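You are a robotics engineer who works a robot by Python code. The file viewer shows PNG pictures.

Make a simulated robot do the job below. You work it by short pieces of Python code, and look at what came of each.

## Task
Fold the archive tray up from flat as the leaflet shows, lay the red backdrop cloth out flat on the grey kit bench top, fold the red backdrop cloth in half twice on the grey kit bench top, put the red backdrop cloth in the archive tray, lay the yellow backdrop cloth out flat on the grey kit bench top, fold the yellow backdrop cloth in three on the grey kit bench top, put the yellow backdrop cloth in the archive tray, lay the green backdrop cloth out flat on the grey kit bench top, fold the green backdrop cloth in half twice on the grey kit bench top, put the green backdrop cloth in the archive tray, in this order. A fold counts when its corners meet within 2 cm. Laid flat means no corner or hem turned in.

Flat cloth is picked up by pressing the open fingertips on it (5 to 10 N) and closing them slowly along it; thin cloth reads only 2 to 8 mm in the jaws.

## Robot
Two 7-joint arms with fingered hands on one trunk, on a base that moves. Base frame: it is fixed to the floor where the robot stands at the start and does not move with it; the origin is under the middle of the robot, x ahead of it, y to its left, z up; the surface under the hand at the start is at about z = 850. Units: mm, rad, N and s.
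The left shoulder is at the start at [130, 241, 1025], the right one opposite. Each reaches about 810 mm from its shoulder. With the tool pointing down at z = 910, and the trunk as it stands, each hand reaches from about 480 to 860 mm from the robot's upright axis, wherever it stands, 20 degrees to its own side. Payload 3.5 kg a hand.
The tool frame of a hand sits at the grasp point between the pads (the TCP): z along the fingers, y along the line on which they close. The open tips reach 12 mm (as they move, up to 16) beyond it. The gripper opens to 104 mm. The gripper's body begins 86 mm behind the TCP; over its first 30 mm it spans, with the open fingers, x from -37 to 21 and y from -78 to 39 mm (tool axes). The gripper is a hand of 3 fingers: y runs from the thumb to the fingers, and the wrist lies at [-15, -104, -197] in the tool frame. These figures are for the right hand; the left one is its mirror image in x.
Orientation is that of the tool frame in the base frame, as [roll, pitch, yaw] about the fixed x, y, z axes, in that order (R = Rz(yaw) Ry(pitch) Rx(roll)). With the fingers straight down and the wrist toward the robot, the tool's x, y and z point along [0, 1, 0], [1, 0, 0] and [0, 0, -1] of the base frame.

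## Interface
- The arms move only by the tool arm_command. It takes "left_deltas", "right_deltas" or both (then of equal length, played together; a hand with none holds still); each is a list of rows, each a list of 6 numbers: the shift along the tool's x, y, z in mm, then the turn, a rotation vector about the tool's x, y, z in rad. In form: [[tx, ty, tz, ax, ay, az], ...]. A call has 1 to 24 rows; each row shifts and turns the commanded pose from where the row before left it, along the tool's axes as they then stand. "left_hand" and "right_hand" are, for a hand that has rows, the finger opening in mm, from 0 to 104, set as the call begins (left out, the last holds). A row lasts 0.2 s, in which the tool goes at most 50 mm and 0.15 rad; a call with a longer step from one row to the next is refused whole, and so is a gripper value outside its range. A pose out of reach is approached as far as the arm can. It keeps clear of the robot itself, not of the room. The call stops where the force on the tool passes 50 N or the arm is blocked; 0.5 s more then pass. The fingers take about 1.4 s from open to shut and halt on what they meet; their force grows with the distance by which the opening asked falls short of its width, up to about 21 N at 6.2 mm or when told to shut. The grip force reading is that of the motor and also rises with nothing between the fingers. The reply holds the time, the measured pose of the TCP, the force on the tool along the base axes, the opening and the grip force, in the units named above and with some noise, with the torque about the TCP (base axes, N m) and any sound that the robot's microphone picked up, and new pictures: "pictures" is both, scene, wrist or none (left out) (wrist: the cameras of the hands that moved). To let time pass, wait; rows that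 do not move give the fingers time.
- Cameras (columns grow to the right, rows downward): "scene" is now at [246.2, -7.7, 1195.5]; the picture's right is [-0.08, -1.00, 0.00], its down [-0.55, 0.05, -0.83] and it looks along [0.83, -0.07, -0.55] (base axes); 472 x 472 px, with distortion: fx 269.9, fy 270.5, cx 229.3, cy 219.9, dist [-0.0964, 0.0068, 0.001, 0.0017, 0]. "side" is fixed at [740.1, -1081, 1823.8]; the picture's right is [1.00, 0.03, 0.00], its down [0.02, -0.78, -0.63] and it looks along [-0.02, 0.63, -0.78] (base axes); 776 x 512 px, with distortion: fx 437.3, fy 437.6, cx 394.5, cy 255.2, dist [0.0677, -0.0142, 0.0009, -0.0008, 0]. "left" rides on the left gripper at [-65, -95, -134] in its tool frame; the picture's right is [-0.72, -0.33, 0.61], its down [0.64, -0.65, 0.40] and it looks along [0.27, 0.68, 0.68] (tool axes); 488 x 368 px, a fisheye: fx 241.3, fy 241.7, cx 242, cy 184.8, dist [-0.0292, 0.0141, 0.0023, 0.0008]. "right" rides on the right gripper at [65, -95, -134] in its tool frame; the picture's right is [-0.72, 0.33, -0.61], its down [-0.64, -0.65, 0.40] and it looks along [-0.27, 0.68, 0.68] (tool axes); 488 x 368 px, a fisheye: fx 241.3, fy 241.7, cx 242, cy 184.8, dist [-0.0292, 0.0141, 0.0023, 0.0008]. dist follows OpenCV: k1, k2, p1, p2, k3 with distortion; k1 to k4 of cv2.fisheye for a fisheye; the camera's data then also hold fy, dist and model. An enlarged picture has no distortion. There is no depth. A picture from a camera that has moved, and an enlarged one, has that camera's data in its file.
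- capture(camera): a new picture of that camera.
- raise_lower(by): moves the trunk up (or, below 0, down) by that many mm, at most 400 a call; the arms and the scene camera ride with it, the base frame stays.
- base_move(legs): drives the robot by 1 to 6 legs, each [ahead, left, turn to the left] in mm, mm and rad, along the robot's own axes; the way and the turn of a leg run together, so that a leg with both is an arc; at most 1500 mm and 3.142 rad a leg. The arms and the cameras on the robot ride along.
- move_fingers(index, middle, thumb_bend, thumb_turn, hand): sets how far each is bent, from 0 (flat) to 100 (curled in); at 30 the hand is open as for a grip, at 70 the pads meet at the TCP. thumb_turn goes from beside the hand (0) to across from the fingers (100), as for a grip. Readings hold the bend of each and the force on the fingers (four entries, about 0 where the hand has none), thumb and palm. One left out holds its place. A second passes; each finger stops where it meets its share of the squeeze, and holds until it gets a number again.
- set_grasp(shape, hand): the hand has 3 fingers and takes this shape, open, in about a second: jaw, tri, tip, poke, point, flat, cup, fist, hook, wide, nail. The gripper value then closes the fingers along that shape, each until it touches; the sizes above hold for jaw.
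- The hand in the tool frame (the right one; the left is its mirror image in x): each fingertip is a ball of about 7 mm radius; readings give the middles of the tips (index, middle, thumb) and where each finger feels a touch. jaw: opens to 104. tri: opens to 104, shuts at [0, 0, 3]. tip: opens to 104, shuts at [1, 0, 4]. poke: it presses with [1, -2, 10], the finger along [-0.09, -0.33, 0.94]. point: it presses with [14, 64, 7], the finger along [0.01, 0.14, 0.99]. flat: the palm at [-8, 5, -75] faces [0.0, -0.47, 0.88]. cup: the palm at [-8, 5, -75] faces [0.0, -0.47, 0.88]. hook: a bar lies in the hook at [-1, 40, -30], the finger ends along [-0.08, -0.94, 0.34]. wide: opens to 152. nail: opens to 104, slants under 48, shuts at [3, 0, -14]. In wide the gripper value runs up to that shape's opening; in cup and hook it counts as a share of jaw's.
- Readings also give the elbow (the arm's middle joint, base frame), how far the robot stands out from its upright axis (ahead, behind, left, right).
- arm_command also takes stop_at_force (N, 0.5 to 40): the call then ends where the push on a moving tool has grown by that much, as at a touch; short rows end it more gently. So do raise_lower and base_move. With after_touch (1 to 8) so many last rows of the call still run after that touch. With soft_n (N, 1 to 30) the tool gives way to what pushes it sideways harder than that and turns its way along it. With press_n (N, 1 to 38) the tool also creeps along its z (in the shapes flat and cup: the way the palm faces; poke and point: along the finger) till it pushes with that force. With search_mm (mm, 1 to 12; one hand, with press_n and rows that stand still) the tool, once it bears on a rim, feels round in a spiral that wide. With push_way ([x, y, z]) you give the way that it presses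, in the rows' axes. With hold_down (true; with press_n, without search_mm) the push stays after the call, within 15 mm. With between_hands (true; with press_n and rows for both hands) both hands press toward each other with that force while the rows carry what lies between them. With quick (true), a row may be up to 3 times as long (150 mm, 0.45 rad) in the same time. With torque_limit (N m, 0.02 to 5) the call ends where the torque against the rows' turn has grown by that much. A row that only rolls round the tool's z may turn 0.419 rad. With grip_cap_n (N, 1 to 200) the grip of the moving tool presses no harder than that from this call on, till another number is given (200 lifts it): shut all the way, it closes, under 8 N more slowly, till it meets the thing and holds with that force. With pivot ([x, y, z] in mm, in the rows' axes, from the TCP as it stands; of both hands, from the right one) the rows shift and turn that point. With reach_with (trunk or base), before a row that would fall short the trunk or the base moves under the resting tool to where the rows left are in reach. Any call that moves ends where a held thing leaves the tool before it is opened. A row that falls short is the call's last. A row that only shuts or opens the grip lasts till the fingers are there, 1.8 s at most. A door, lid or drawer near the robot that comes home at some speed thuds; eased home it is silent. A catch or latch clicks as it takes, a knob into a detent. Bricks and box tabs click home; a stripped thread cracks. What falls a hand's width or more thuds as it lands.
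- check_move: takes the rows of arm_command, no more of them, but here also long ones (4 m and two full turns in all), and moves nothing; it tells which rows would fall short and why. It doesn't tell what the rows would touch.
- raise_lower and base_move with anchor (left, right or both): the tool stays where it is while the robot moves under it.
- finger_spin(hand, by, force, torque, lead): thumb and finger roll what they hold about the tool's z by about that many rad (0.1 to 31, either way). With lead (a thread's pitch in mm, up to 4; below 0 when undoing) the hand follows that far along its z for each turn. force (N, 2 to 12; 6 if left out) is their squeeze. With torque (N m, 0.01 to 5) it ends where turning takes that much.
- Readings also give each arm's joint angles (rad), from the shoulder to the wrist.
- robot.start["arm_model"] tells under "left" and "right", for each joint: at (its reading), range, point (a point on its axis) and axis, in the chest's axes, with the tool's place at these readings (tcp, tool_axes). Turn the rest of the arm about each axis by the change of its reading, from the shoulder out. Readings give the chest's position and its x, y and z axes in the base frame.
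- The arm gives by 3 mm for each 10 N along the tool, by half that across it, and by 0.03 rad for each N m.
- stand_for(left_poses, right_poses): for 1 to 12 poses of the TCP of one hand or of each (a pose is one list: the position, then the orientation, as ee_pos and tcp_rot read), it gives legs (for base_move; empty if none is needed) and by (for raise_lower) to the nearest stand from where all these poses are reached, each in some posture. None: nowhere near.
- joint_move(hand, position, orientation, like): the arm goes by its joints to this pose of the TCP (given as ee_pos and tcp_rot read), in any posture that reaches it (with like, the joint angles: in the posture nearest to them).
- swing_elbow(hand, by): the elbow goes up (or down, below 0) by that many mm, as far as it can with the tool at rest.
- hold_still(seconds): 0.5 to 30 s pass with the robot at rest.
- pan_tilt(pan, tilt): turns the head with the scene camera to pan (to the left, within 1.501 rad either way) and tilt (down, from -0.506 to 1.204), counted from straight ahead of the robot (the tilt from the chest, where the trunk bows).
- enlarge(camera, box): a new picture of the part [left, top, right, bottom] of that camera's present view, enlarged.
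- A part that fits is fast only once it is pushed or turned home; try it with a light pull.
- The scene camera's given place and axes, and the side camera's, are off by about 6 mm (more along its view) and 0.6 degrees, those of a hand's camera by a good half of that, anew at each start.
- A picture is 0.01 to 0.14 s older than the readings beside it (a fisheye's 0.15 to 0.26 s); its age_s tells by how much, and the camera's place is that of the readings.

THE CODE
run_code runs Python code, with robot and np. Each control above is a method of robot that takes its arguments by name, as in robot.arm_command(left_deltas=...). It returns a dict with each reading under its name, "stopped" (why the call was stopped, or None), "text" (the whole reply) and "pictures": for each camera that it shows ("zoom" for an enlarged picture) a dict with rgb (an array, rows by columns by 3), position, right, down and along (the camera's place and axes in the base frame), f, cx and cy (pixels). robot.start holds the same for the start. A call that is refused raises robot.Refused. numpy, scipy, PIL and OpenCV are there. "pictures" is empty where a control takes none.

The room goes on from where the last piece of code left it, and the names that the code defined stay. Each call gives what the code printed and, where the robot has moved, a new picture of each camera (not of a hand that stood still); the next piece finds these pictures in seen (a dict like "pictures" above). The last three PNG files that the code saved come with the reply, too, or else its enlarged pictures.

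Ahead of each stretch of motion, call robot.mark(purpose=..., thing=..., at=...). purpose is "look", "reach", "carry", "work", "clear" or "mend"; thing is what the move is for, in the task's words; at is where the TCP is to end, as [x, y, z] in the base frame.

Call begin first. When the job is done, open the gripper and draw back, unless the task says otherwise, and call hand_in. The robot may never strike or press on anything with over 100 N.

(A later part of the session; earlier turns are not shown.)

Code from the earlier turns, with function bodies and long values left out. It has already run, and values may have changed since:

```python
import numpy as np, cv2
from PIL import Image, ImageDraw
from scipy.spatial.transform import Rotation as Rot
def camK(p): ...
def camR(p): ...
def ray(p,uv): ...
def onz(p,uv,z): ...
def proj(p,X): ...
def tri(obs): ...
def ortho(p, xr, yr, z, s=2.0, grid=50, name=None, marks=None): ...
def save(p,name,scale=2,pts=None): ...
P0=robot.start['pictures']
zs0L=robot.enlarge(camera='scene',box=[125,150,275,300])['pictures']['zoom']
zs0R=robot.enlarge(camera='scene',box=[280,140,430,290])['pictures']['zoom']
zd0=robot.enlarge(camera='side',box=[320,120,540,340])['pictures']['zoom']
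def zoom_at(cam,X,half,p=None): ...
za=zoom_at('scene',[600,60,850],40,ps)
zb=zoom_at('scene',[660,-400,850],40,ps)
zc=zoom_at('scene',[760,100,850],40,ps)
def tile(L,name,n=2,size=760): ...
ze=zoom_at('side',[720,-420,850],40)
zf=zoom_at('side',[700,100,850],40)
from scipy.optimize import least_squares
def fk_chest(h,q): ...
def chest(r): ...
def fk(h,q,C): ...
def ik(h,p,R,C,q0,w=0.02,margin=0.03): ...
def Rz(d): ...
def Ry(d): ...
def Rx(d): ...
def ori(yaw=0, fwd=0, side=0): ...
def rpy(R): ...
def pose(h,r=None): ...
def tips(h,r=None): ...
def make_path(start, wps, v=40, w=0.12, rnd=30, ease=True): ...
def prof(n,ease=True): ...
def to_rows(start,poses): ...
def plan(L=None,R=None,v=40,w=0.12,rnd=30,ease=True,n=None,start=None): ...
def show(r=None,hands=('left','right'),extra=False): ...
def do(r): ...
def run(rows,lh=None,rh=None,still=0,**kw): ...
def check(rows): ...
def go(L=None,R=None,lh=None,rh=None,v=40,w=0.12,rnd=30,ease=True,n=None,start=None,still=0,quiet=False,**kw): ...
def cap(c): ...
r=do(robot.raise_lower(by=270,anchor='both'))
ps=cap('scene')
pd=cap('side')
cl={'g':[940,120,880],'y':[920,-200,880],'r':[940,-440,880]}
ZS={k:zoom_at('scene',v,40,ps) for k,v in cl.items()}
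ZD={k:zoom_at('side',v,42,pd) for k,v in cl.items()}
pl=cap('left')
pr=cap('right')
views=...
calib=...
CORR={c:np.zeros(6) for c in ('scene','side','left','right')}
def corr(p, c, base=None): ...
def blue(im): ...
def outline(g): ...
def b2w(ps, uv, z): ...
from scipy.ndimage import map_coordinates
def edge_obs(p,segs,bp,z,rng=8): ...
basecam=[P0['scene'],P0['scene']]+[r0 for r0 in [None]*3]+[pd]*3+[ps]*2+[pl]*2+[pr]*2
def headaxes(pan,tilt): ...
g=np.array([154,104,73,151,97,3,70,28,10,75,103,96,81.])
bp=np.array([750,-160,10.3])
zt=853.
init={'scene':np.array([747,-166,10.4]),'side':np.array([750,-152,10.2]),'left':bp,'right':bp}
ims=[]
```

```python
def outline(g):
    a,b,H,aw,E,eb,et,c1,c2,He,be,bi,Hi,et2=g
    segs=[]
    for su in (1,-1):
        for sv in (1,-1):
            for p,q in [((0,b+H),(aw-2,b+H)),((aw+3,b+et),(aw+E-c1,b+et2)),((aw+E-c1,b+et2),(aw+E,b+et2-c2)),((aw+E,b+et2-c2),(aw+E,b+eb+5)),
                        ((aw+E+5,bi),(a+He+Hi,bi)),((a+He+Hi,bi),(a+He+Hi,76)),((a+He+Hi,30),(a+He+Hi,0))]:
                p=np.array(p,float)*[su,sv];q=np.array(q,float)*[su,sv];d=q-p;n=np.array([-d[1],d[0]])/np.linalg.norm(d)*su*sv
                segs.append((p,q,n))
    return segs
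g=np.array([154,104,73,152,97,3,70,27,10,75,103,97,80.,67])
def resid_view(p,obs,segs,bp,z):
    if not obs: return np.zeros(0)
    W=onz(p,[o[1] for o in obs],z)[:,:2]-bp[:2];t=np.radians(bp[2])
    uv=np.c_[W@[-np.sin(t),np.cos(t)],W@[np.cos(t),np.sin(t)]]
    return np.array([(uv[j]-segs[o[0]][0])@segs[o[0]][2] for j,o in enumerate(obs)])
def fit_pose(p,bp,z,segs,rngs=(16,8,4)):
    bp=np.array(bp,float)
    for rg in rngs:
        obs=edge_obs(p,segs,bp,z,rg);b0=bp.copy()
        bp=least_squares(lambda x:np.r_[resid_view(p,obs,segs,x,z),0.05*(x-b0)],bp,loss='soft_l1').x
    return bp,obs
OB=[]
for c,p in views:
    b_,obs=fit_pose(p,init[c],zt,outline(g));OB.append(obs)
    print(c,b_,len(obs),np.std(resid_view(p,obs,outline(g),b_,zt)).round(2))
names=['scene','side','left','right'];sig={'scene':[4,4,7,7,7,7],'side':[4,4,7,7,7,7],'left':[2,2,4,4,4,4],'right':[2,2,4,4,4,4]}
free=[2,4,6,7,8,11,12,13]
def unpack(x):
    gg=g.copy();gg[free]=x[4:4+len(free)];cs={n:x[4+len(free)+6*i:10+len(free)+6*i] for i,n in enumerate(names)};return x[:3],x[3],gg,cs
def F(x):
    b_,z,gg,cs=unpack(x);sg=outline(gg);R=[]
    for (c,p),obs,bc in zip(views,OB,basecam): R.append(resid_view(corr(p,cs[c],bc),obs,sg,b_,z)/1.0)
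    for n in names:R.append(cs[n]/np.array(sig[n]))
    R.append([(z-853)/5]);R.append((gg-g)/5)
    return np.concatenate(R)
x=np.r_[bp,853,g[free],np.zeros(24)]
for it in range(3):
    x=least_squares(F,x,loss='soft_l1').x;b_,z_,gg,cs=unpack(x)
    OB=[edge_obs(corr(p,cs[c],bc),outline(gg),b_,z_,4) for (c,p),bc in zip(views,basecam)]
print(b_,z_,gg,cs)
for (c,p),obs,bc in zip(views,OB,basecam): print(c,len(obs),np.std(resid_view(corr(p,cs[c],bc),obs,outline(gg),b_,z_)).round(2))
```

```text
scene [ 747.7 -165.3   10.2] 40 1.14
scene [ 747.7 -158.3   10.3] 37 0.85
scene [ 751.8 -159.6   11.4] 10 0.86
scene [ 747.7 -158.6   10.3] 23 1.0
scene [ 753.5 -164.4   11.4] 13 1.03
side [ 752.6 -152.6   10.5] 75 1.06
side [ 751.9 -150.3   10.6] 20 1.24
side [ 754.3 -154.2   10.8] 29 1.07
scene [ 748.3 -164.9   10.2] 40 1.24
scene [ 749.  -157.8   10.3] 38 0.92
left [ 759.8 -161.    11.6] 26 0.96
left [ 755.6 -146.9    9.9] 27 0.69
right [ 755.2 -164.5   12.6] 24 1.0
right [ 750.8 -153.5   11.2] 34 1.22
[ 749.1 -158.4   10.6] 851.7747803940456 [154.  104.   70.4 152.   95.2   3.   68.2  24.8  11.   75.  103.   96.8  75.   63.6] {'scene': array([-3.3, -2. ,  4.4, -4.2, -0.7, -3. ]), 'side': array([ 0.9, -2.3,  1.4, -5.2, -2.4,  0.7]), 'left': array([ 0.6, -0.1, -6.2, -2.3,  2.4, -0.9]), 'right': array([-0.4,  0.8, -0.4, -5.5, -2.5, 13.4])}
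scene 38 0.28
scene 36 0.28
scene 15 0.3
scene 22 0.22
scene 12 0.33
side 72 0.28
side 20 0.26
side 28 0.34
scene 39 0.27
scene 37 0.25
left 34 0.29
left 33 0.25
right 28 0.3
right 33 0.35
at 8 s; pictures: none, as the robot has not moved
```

```python
CORR=cs;G=gg;BP=b_.copy();ZT=z_
def cap(c): 
    p=robot.capture(camera=c)['pictures'][c];q=corr(p,CORR[c]);q['raw']={k:p[k] for k in ('right','down','along')};q['cam']=c;return q
def zoom(c,X,half,p=None):
    p=p or cap(c);u,v=proj(p,X)[0];H,W=p['rgb'].shape[:2]
    hw=half*W/H if c=='side' else half
    u=min(max(u,hw),W-hw); v=min(max(v,half),H-half)
    z=robot.enlarge(camera=c,box=[int(u-hw),int(v-half),int(u+hw),int(v+half)])['pictures']['zoom']
    q=corr(z,CORR[c],p['raw']);q['cam']=c;return q
def ortho_b(p,bp,ur,vr,z,s=4,step=10):
    us=ur[1]-np.arange(int((ur[1]-ur[0])*s))/s;vs=vr[1]-np.arange(int((vr[1]-vr[0])*s))/s
    V,U=np.meshgrid(vs,us,indexing='ij');uv=proj(p,b2w(bp,np.c_[U.ravel(),V.ravel()],z)).astype(np.float32)
    im=cv2.remap(np.ascontiguousarray(p['rgb']),uv[:,0].reshape(U.shape),uv[:,1].reshape(U.shape),cv2.INTER_CUBIC)
    for u in range(int(np.ceil(ur[0]/step))*step,int(ur[1]),step):
        c=int((ur[1]-u)*s);cv2.line(im,(c,0),(c,10),(255,0,255),1);cv2.putText(im,str(u),(c-10,22),0,0.35,(255,0,255),1)
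    for v in range(int(np.ceil(vr[0]/step))*step,int(vr[1]),step):
        c=int((vr[1]-v)*s);cv2.line(im,(0,c),(10,c),(255,0,255),1);cv2.putText(im,str(v),(12,c+4),0,0.35,(255,0,255),1)
    return im
im=ortho_b(corr(ze,CORR['side'],pd),BP,(-320,-120),(-185,10),ZT,5)
Image.fromarray(im).save('a.png')
p=cap('side');zz=zoom('side',[720,-100,850],125,p)
ortho(zz,(380,1080),(-600,350),850,s=1.6,name='b.png')
zs=zoom('scene',[600,0,850],150)
ortho(zs,(380,1080),(-600,350),850,s=1.6,name='c.png')
```

```text
at 8 s; pictures: a.png, b.png, c.png
```

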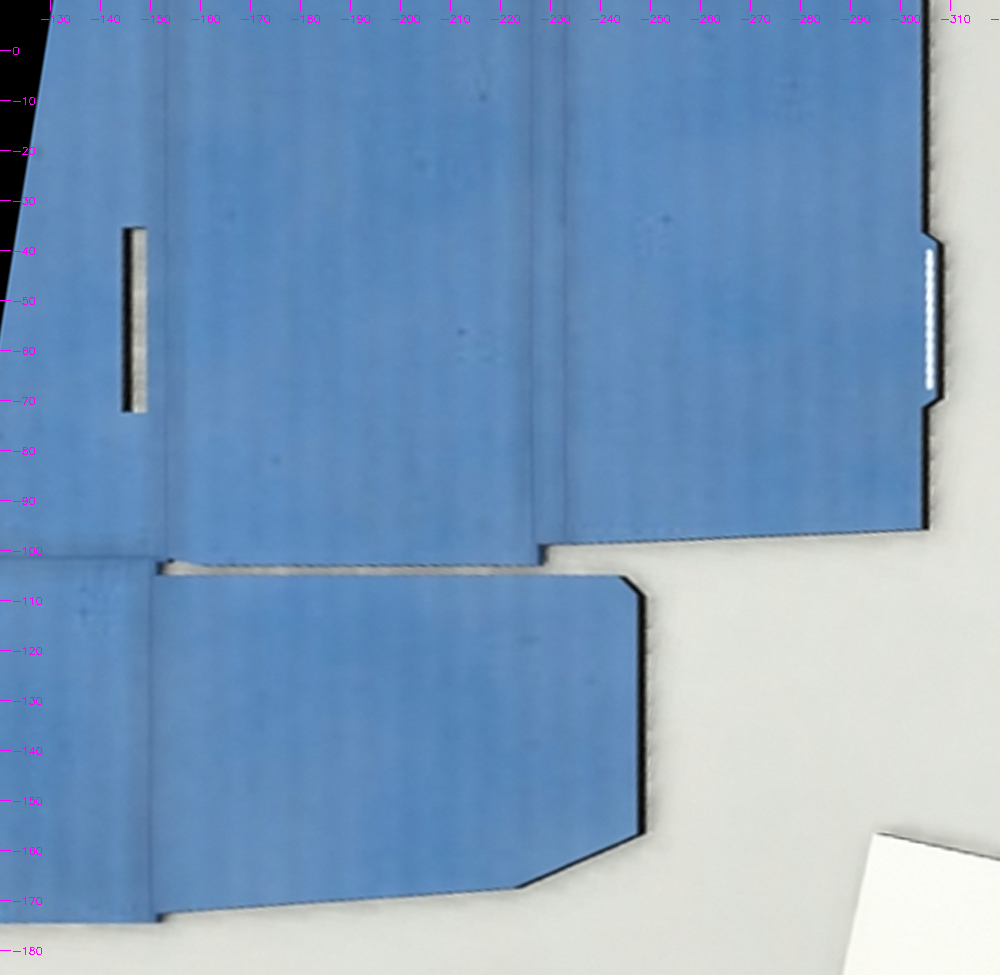

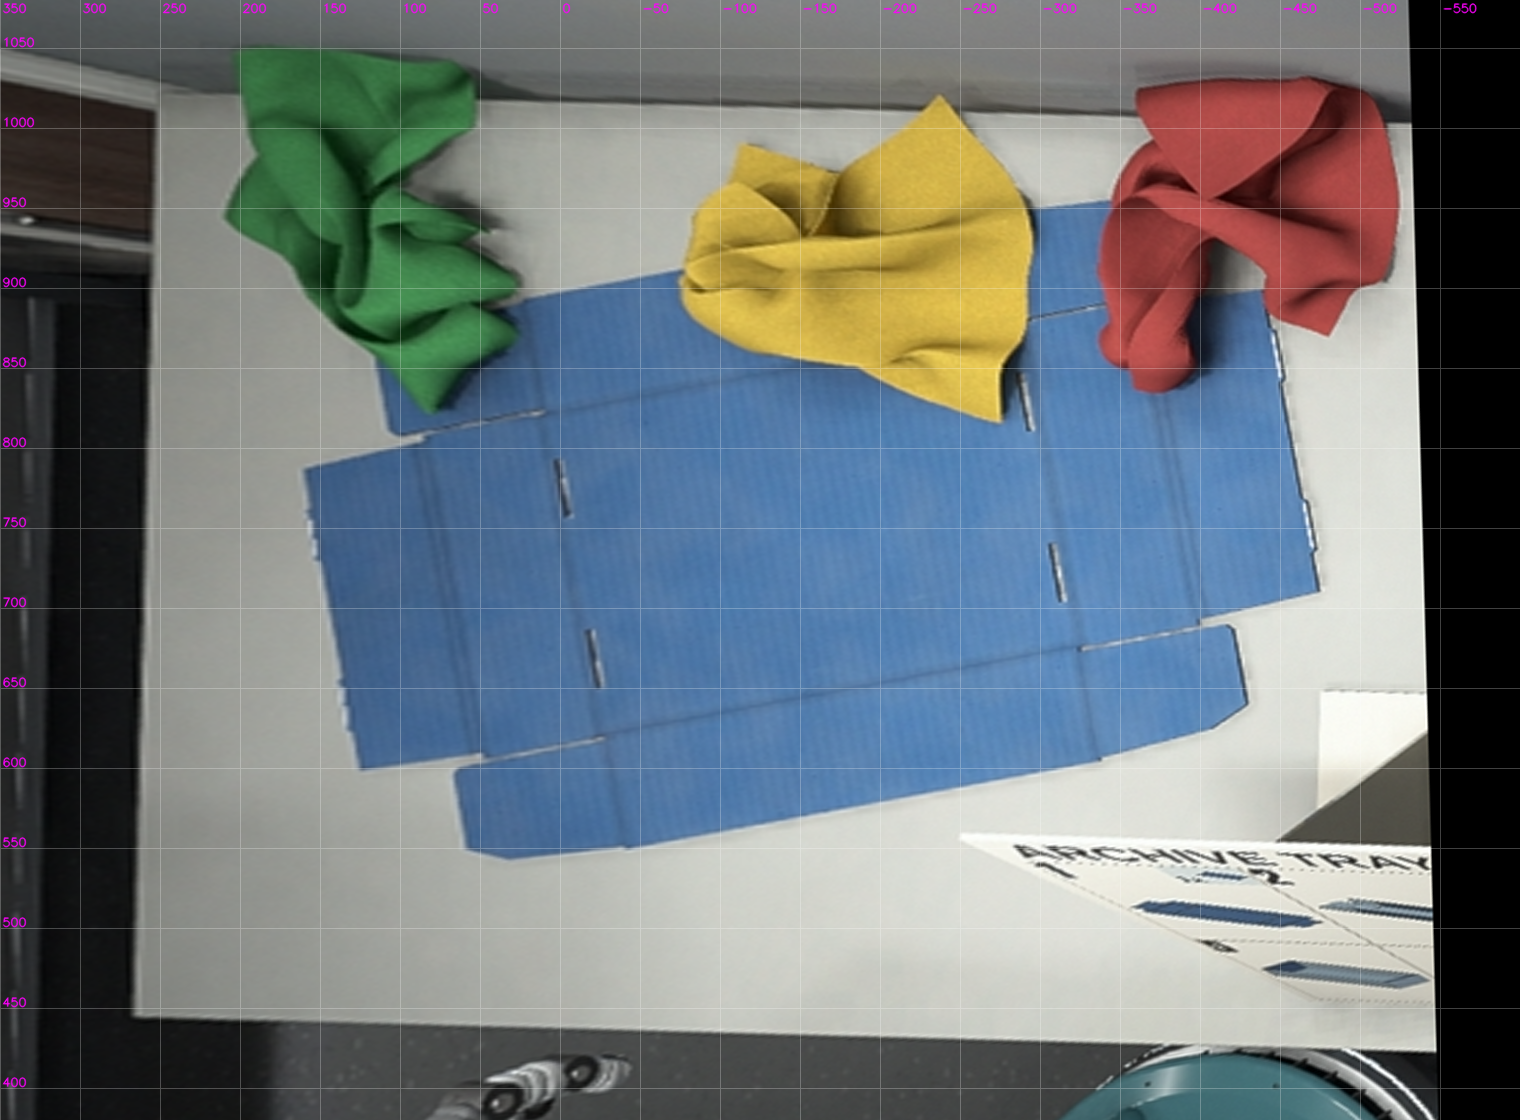

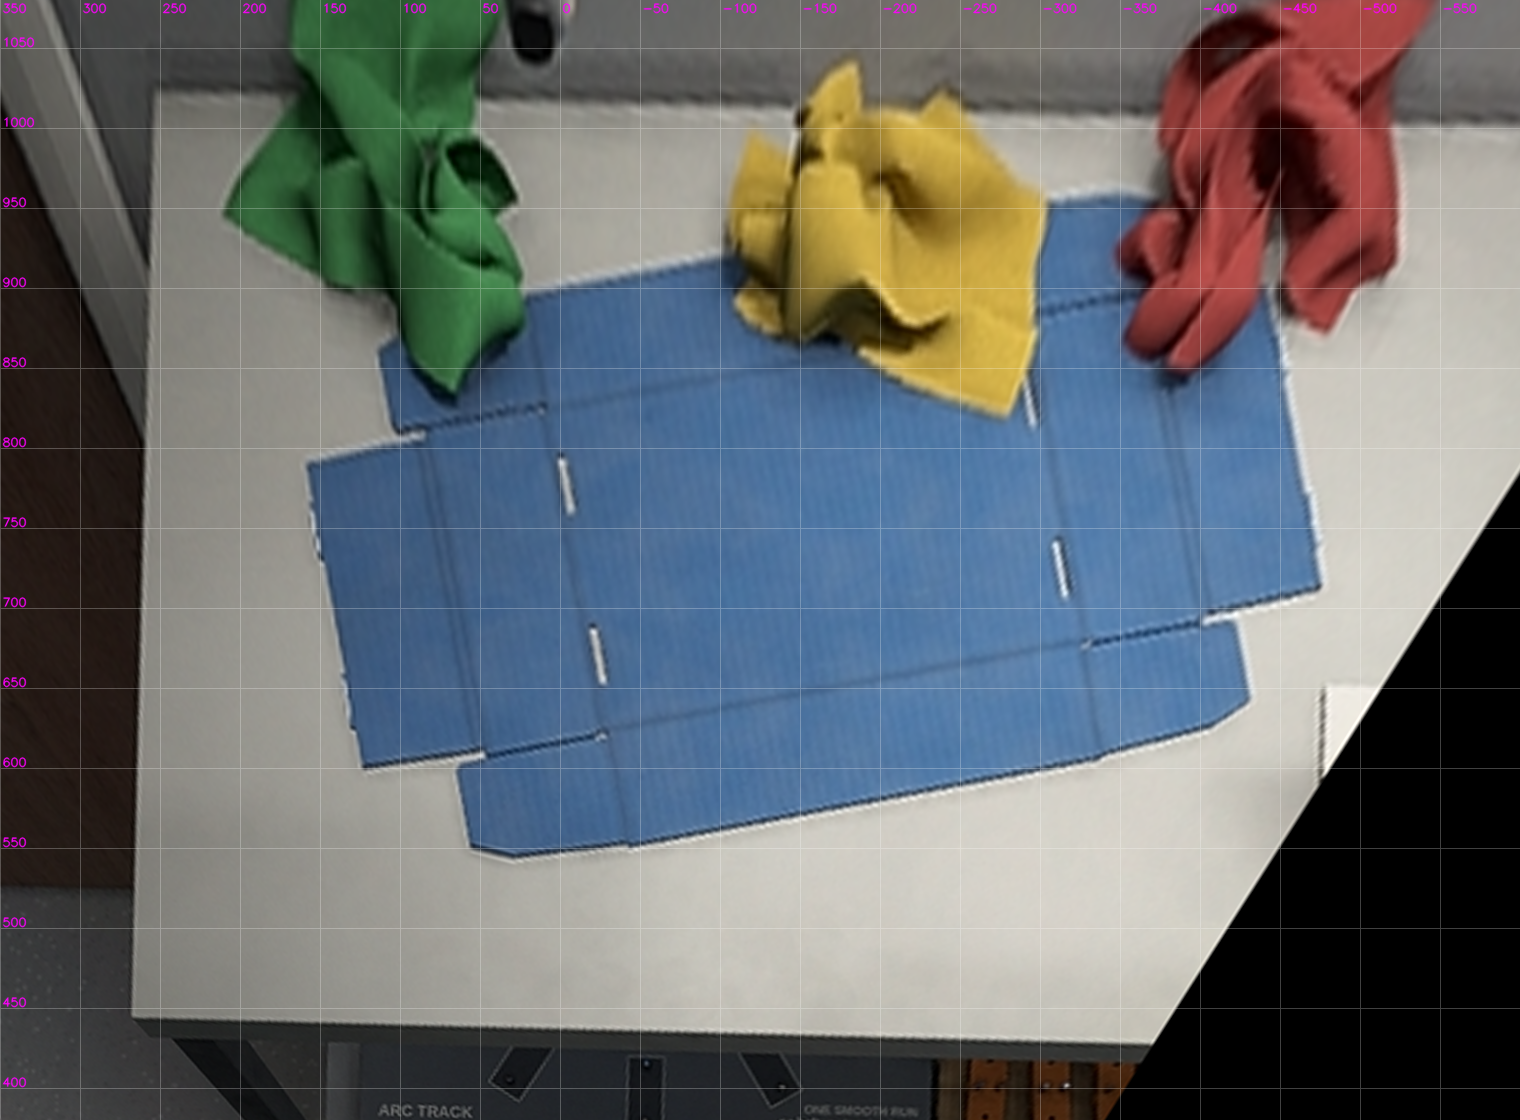

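```python
robot.mark(purpose='reach',thing='archive tray',at=[738,-100,865])
r=do(robot.base_move(legs=[[160,50,0]]))
r=do(robot.raise_lower(by=-85))
show(extra=True)
for k in ['trunk travel left (down, up)','stands out','chest position','chest axes','head pan, tilt']: print(k,r[k])
ps=cap('scene');z=zoom('scene',[720,-160,850],130,ps)
print(fit_pose(z,BP,ZT,outline(G))[0],BP)
zy=zoom('scene',[900,-180,880],45,ps);zyd=zoom('side',[900,-180,880],42)
tile([zy,zyd['rgb'][:,132:644]],'a.png',2,768)
rows=plan(L=[([738,-95,890],ori(-25))],R=[([870,-157,950],ori(0,20)),([895,-157,885],ori(0,20))])
print(check(rows))
```

```text
t 11.3 stopped: None base [157.5, 50.9, 0.005]
  left [ 685.6   43.3 1168.7] z [-0. -0. -1.] y [ 1.  0. -0.] F [0.1, -0.8, -0.2] w 103.8 g 0.1 ff [0.0, 0.0, 0.0, 0.0, 0.1, 0.1]
    q [1.593, 0.019, -0.906, 1.543, 0.705, -2.009, 1.051] elbow [522.0, 277.0, 1199.8] tips [[743.9, 38.0, 1165.8], [744.8, 54.4, 1165.3], [626.9, 44.0, 1166.8]]
  right [ 611.5 -289.8 1072.9] z [-0. -0. -1.] y [ 1.  0. -0.] F [0.9, -0.7, 0.3] w 103.6 g 0.1 ff [0.1, 0.0, 0.0, 0.0, 0.0, 0.0]
    q [1.218, 1.375, -0.831, 2.206, 1.204, -1.386, 0.789] elbow [304.4, -481.7, 1191.2] tips [[669.3, -284.0, 1069.7], [670.0, -300.4, 1069.0], [552.8, -290.3, 1070.4]]
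trunk travel left (down, up) [-308.0, 446.0]
stands out [603.0, 240.0, 306.0, 602.0]
chest position [202.1, 50.7, 1214.9]
chest axes [[0.9927, 0.004, -0.1207], [-0.004, 1.0, -0.0001], [0.1207, 0.0006, 0.9927]]
head pan, tilt [-0.248, 0.6]
[ 749.4 -158.2   10.6] [ 749.1 -158.4   10.6]
every row is in reach
left fingertips at the last pose, as now bent (base frame): [[789.0, -124.0, 887.0], [797.0, -109.0, 886.0], [685.0, -70.0, 887.0]]
right fingertips at the last pose, as now bent (base frame): [[951.0, -152.0, 901.0], [952.0, -169.0, 901.0], [840.0, -158.0, 862.0]]
at 11 s; pictures: scene, right, left, side, a.png
```

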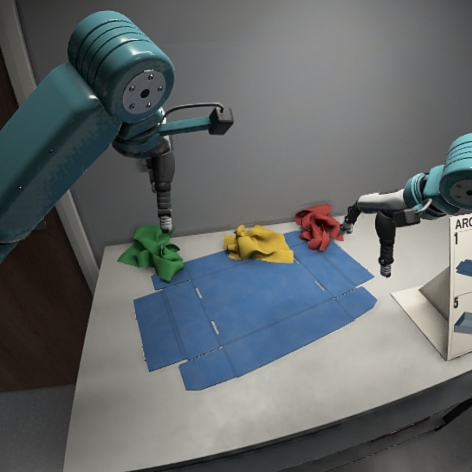

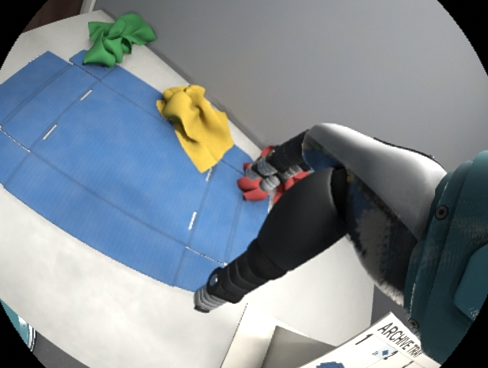

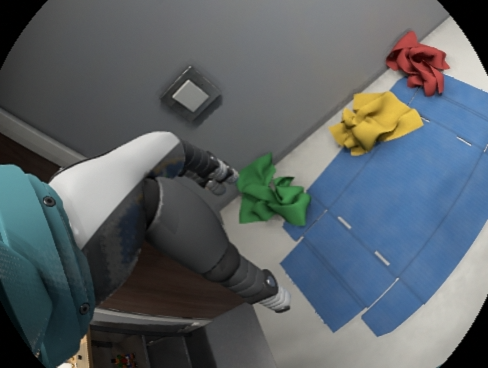

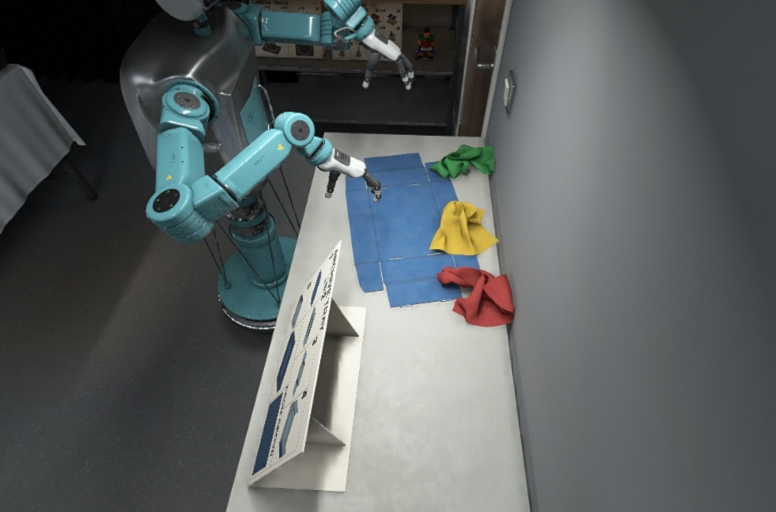

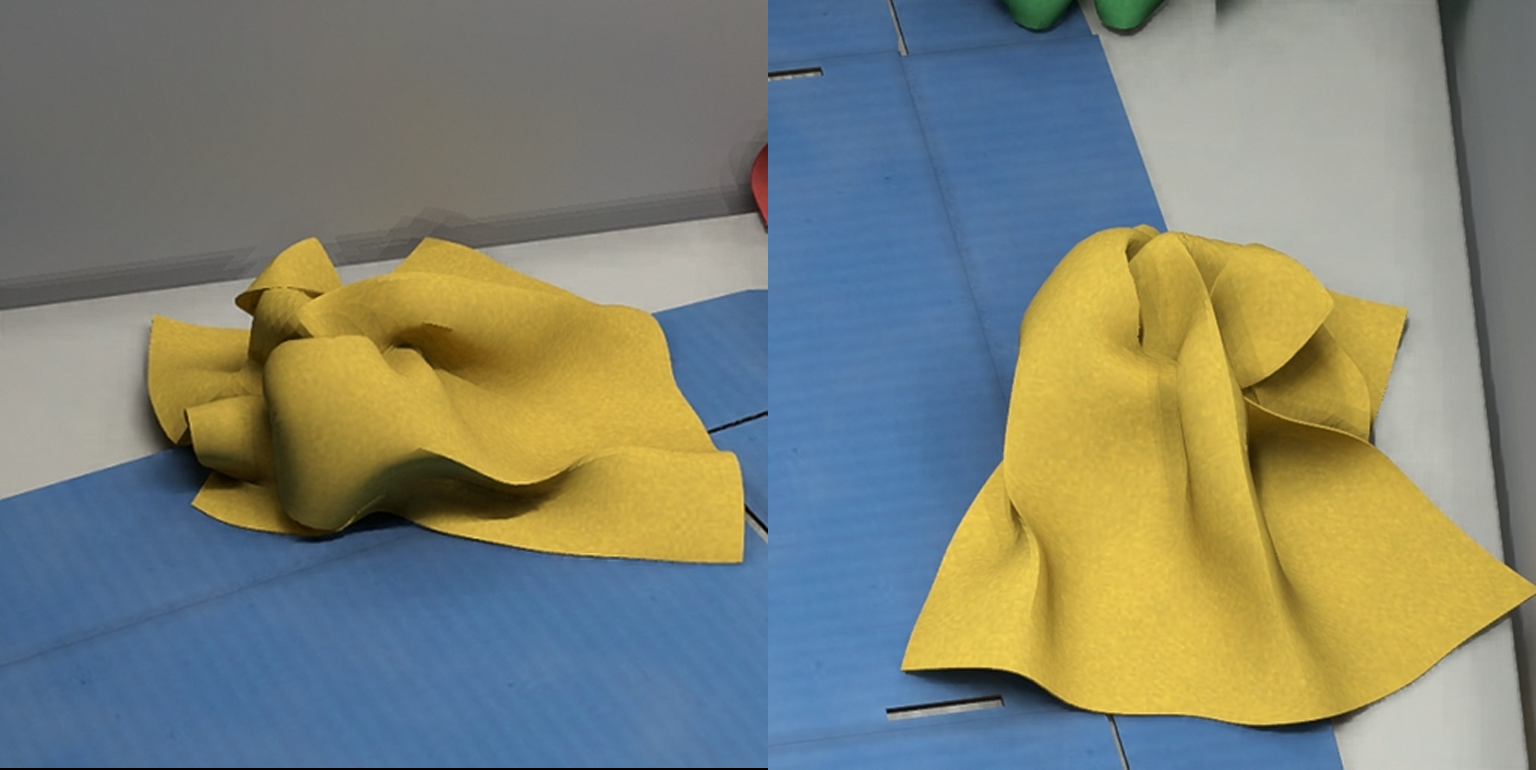

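```python
robot.mark(purpose='reach',thing='yellow backdrop cloth and archive tray',at=[897,-165,886])
rows=plan(L=[([690,-45,960],ori(-30)),([690,-58,871],ori(-30))],R=[([850,-190,980],ori(25,20)),([897,-165,886],ori(25,20))])
print(check(rows))
r=run(rows,rh=92);show(extra=True)
robot.mark(purpose='work',thing='yellow backdrop cloth',at=[897,-165,886])
r=run({'right':[[0]*6]},rh=0);show(extra=True)
```

```text
every row is in reach
left fingertips at the last pose, as now bent (base frame): [[738.0, -91.0, 867.0], [748.0, -77.0, 866.0], [640.0, -28.0, 868.0]]
right fingertips at the last pose, as now bent (base frame): [[945.0, -138.0, 902.0], [953.0, -152.0, 902.0], [848.0, -190.0, 863.0]]
t 14.4 stopped: None base [157.5, 50.8, 0.005]
  left [691.  -58.1 870.3] z [-0. -0. -1.] y [ 0.9 -0.5  0. ] F [0.3, 0.1, -0.3] w 103.8 g 0.1 ff [0.0, 0.0, 0.0, 0.1, 0.0, 0.0]
    q [1.246, 0.0, -1.442, 1.276, 0.644, -1.086, 0.845] elbow [495.0, 264.6, 1085.1] tips [[738.9, -91.8, 867.6], [747.8, -78.0, 867.0], [640.5, -28.2, 868.3]]
  right [ 896.6 -167.2  884.1] z [ 0.3  0.1 -0.9] y [0.8 0.4 0.3] F [-0.7, 0.2, -0.5] w 92.9 g 0.0 ff [0.0, 0.0, 0.1, 0.1, 0.0, 0.0]
    q [1.164, 0.398, -0.935, 0.721, 1.37, -0.504, -0.496] elbow [480.5, -285.5, 1082.7] tips [[940.9, -140.0, 898.2], [949.1, -155.8, 899.0], [851.7, -188.8, 861.9]]
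   left joints allow a turn about the tool's z of : [1.222, -1.047]
   right joints allow a turn about the tool's z of : [0.0, 0.0]
t 15.2 stopped: None base [157.5, 50.8, 0.005]
  left [691.2 -57.9 870.5] z [-0. -0. -1.] y [ 0.9 -0.5  0. ] F [-0.3, -0.6, -0.5] w 103.8 g 0.0 ff [0.0, 0.0, 0.2, 0.0, 0.1, 0.0]
    q [1.246, 0.002, -1.442, 1.276, 0.644, -1.087, 0.845] elbow [495.0, 264.6, 1085.1] tips [[739.1, -91.6, 867.8], [748.0, -77.8, 867.2], [640.7, -28.0, 868.5]]
  right [ 896.7 -167.2  884.1] z [ 0.3  0.1 -0.9] y [0.8 0.4 0.3] F [0.5, -0.4, 0.1] w 77.6 g 0.0 ff [0.0, 0.0, 0.0, 0.0, 0.0, 0.0]
    q [1.164, 0.4, -0.935, 0.723, 1.368, -0.504, -0.494] elbow [479.7, -284.1, 1083.5] tips [[932.6, -142.9, 895.3], [939.7, -158.2, 895.5], [857.9, -185.4, 864.8]]
   left_mean force : [0.12, -0.15, -0.14]
   right_mean force : [-0.18, 0.02, 0.02]
   right joints allow a turn about the tool's z of : [0.0, 0.0]
at 16 s; pictures: scene, right, left, side
```

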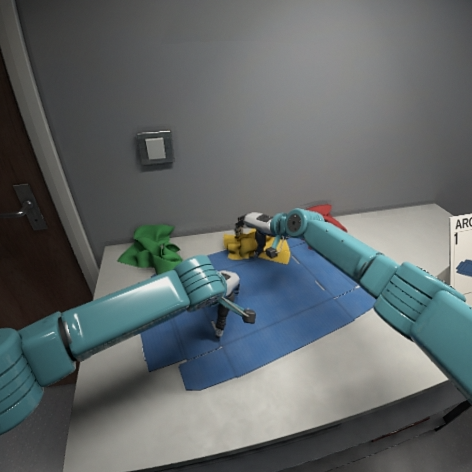

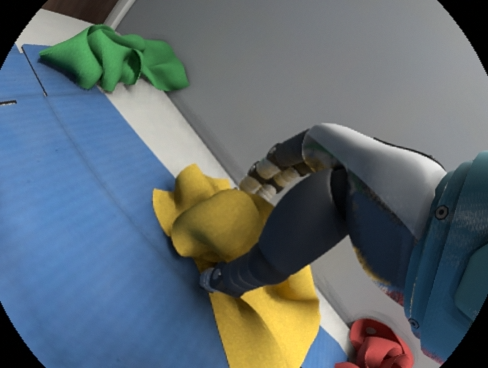

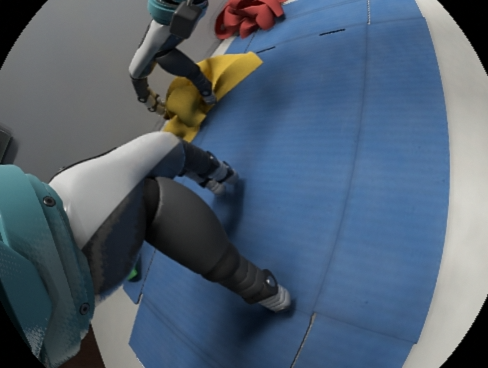

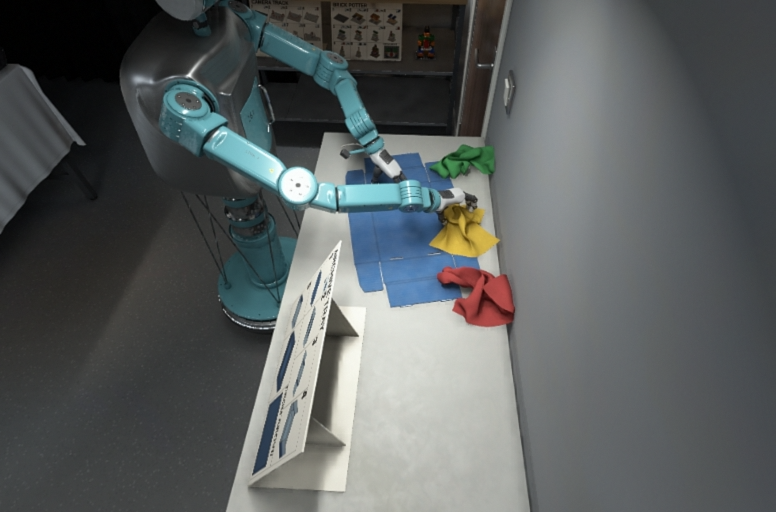

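```python
print(r['text'][-600:])
r=run({'right':[[0]*6]*5},rh=0);show(hands=['right'])
robot.mark(purpose='reach',thing='archive tray',at=[690,-58,862])
r=run({'left':[[0]*6]*4},press_n=10);show(hands=['left','right'],extra=True)
```

```text
[42.0, 41.0, 39.0, 98.0]
right_finger forces: [0.0, 0.0, 0.0, 0.0, 0.0, 0.0]
right_fingertips: [[6.7, 44.1, 4.3], [-10.1, 44.1, 4.1], [0.0, -46.9, 3.3]]
right_joint angles: [1.164, 0.4, -0.935, 0.723, 1.368, -0.504, -0.494]
right_elbow: [479.7, -284.1, 1083.5]
right joints allow a turn about the tool's z of: [0.0, 0.0]
trunk travel left (down, up): [-308.0, 446.0]
robot x, y, heading: [157.5, 50.8, 0.005]
stands out: [799.0, 240.0, 294.0, 407.0]
chest position: [202.5, 50.5, 1215.0]
chest axes: [[0.9926, 0.004, -0.121], [-0.004, 1.0, 0.0], [0.121, 0.0005, 0.9927]]
head pan, tilt: [-0.248, 0.6]
t 19.8 stopped: None base [157.5, 50.8, 0.005]
  right [ 897.  -168.   886.3] z [ 0.3  0.1 -0.9] y [0.8 0.4 0.3] F [0.5, -0.2, 1.3] w 0.0 g 21.1 ff [0.1, 0.0, 0.0, 0.1, 0.1, 0.0]
   left_mean force : [0.03, 0.08, -0.08]
   right_mean force : [-0.15, 0.27, 1.14]
   right joints allow a turn about the tool's z of : [0.0, 0.0]
t 20.8 stopped: None base [157.5, 50.9, 0.005]
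  left [691.  -58.1 863.7] z [ 0. -0. -1.] y [ 0.9 -0.5  0. ] F [-1.6, 2.1, 8.5] w 102.6 g 0.1 ff [0.1, 8.8, 0.0, 0.0, 0.4, 0.0]
    q [1.229, -0.002, -1.449, 1.262, 0.613, -1.061, 0.853] elbow [493.4, 262.5, 1079.7] tips [[738.9, -91.8, 861.9], [746.4, -77.5, 861.9], [640.5, -28.3, 860.7]]
  right [ 897.2 -166.8  884.5] z [ 0.3  0.1 -0.9] y [0.8 0.4 0.3] F [0.2, 0.2, 1.4] w 0.0 g 20.9 ff [0.0, 0.0, 0.0, 0.0, 0.1, 0.0]
    q [1.164, 0.4, -0.935, 0.723, 1.368, -0.504, -0.492] elbow [479.7, -284.1, 1083.5] tips [[896.9, -159.0, 880.9], [906.3, -174.0, 882.6], [886.4, -173.2, 875.5]]
   left_mean force : [-0.49, 0.76, 3.56]
   left_touch : [None, [10.3, 60.3, 11.0], [0.2, -58.8, 8.2]]
   right_mean force : [0.22, 0.02, 0.92]
   left joints allow a turn about the tool's z of : [1.222, -1.047]
at 21 s; pictures: scene, right, left, side
```

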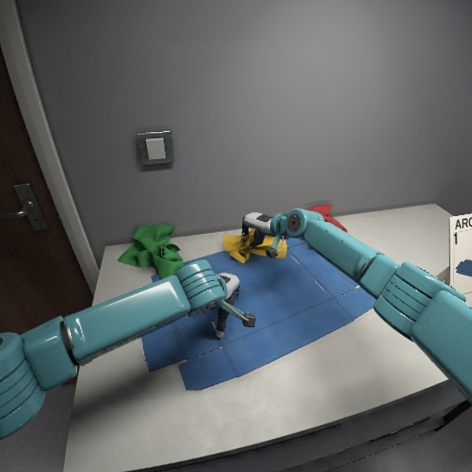

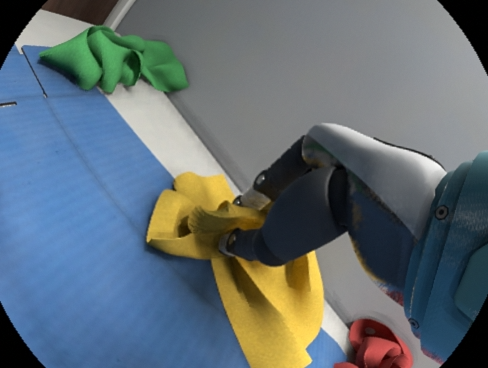

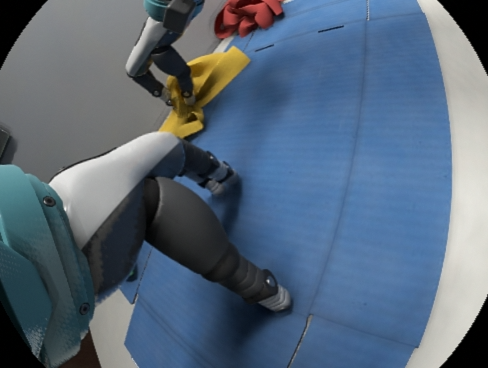

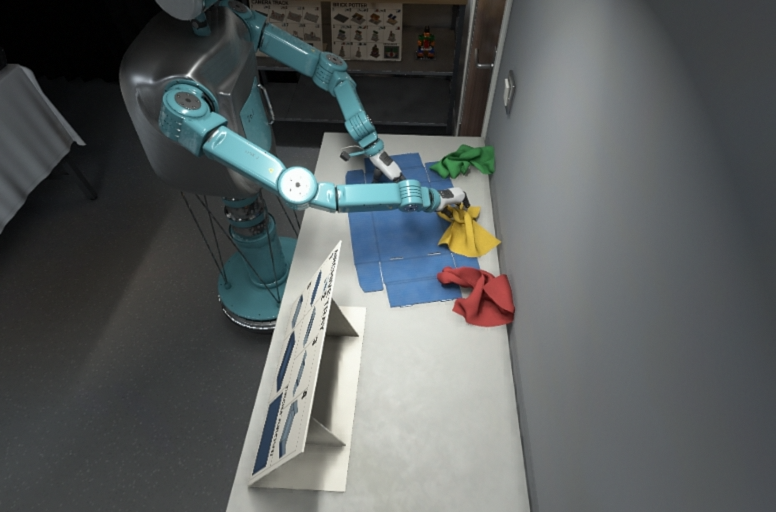

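```python
robot.mark(purpose='work',thing='archive tray',at=[531,52,863])
p,R=pose('left')
rows=plan(L=[(p+[-6,4,0],ori(-30,1.2)),(p+[-160,110,0],ori(-38,1.2))],v=18,rnd=1)
print(check(rows))
r=run(rows,press_n=10);show(extra=True)
z=zoom('side',[680,-100,850],125)
bp1,obs=fit_pose(z,[590,-50,3],ZT,outline(G),rngs=(25,12,6,4));print(bp1,len(obs))
ortho(z,(380,1080),(-600,350),850,s=1.4,name='b.png')
```

```text
every row is in reach
left fingertips at the last pose, as now bent (base frame): [[572.0, 12.0, 858.0], [583.0, 26.0, 858.0], [484.0, 89.0, 859.0]]
t 24.0 stopped: None base [157.5, 50.8, 0.005]
  left [533.1  50.  862.5] z [ 0. -0. -1.] y [ 0.8 -0.6  0. ] F [3.5, -2.0, 8.7] w 100.1 g 0.0 ff [0.1, 9.1, 0.1, 0.0, 0.0, 0.0]
    q [1.051, 0.49, -1.518, 2.161, 0.391, -1.285, 1.014] elbow [441.8, 408.9, 1047.4] tips [[575.8, 9.9, 861.6], [586.2, 22.4, 861.4], [486.1, 87.0, 859.7]]
  right [ 897.7 -167.2  884.2] z [ 0.3  0.1 -0.9] y [0.8 0.4 0.3] F [-0.7, 0.5, 0.9] w 0.0 g 21.4 ff [0.1, 0.0, 0.1, 0.0, 0.0, 0.0]
    q [1.164, 0.4, -0.935, 0.724, 1.367, -0.504, -0.49] elbow [479.7, -284.1, 1083.5] tips [[896.6, -160.1, 880.9], [906.8, -174.4, 882.3], [886.9, -173.6, 875.2]]
   left_touch : [None, [9.0, 62.5, 10.4], None]
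   left joints allow a turn about the tool's z of : [3.84, -0.873]
[610.1 -41.2   3.3] 2
at 24 s; pictures: scene, left, side, b.png
```

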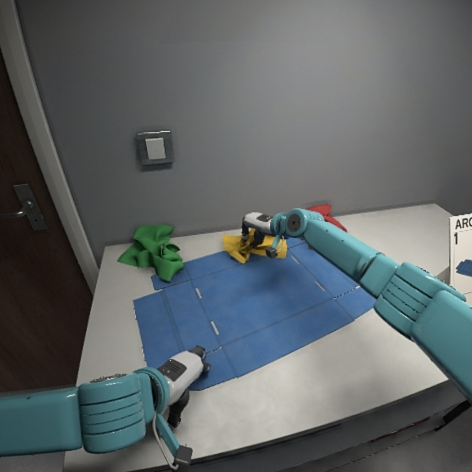

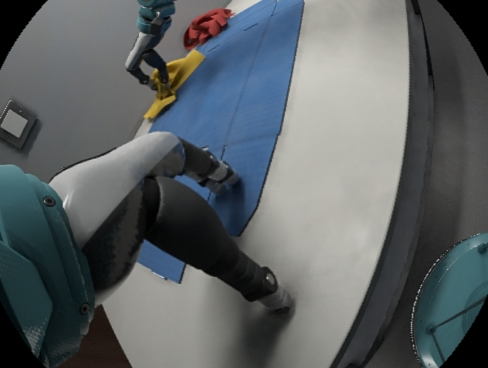

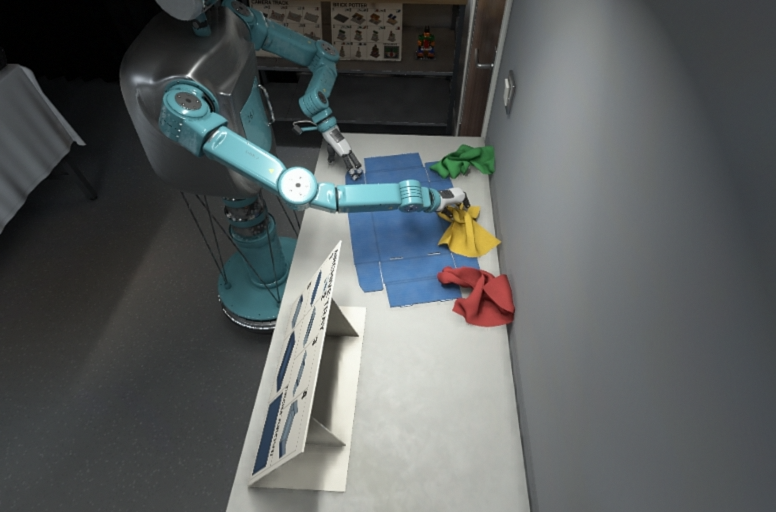

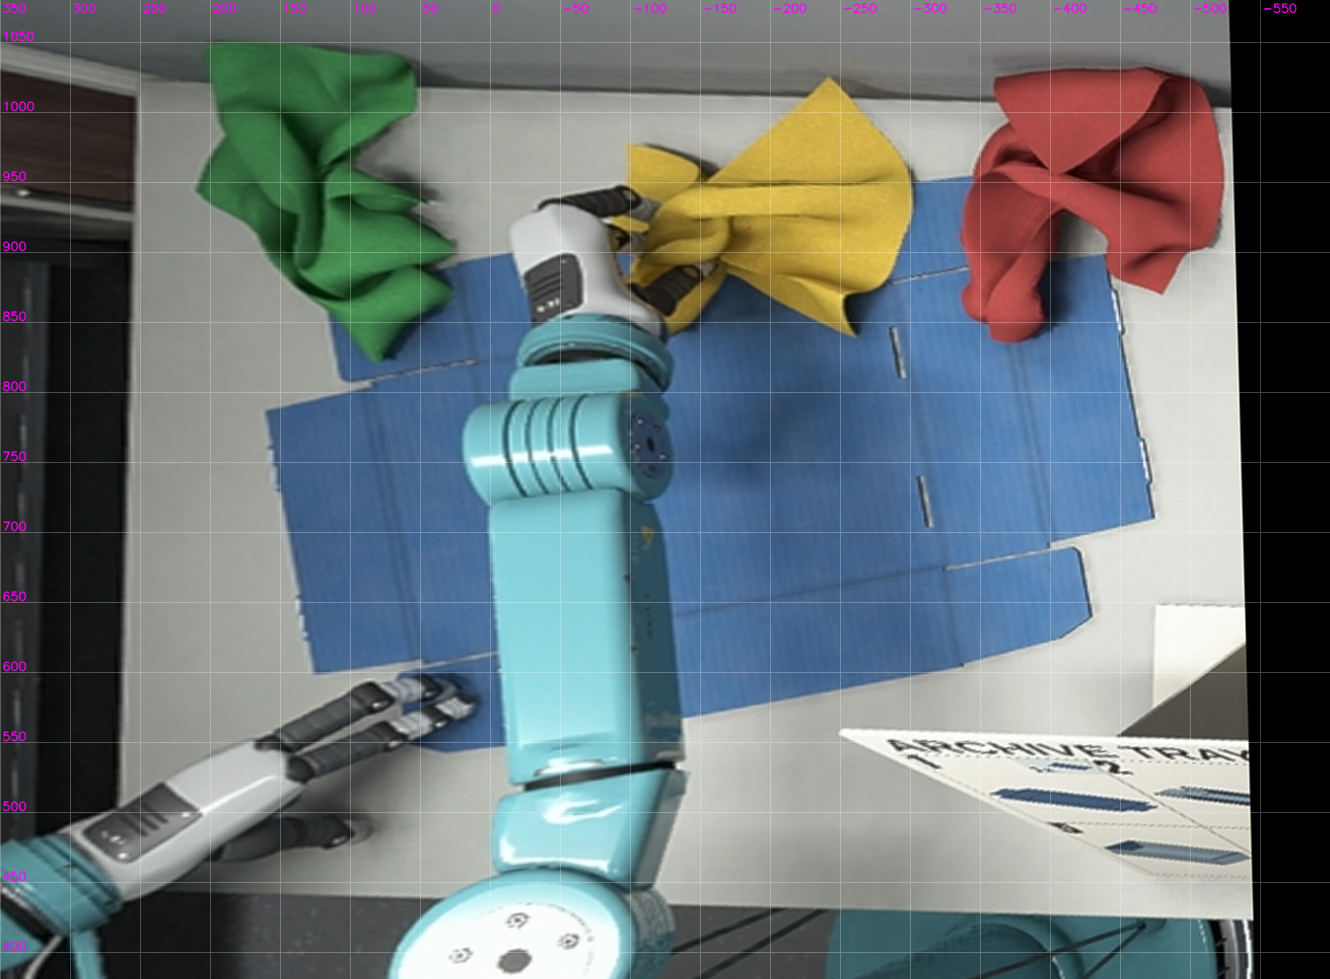

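```python
robot.mark(purpose='mend',thing='archive tray',at=[548,12,880])
p,R=pose('left')
r=go(L=[(p+[3,-6,18],ori(-32)),([548,12,885],ori(5))],v=30)
r=do(robot.set_grasp(shape='nail',hand='left'));print(r['left_fingertips'],r['left_width'],r['left_bend'])
r=run({'left':[[0]*6]*4},lh=40);show(hands=['left'],extra=True);print(r['left_fingertips'],r['left_bend'])
t=tips('left')
a=zoom('side',t[2]+[20,0,10],22);b=zoom('left',t[2]+[15,0,0],60);c=zoom('scene',t[2]+[15,0,0],40);d=zoom('right',t[2],40)
tile([a['rgb'][:,132:644],b,c,d],'a.png',2,760)
```

```text
t 25.9 stopped: None base [157.5, 50.8, 0.005]
  left [546.7  14.  877.5] z [-0.  0. -1.] y [ 1.   0.1 -0. ] F [0.7, -0.5, -0.4] w 100.2 g 0.1 ff [0.1, 0.0, 0.1, 0.1, 0.0, 0.0]
   left joints allow a turn about the tool's z of : [4.363, -1.396]
[[-0.9, 56.7, 2.6], [9.4, -4.1, -43.3], [0.4, -59.4, 2.4]] 96.0 [32.0, 90.0, 33.0, 100.0]
t 28.6 stopped: None base [157.5, 50.8, 0.005]
  left [546.3  14.1 877.2] z [-0.  0. -1.] y [ 1.   0.1 -0. ] F [-0.1, -0.5, 0.5] w 40.7 g 0.0 ff [0.0, 0.0, 0.0, 0.0, 0.0, 0.0]
    q [0.979, 0.091, -1.421, 1.929, 0.257, -1.929, 1.55] elbow [453.8, 291.1, 1013.0] tips [[573.7, 15.5, 890.3], [542.4, 21.9, 924.5], [518.9, 10.1, 892.6]]
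   left_mean force : [0.06, 0.05, 0.21]
   right_mean force : [-0.15, 0.18, 1.47]
   left joints allow a turn about the tool's z of : [4.363, -1.396]
[[-0.8, 27.1, -13.8], [9.0, -4.3, -47.1], [-1.3, -28.0, -14.8]] [65.0, 93.0, 42.0, 100.0]
at 29 s; pictures: scene, left, side, a.png
```

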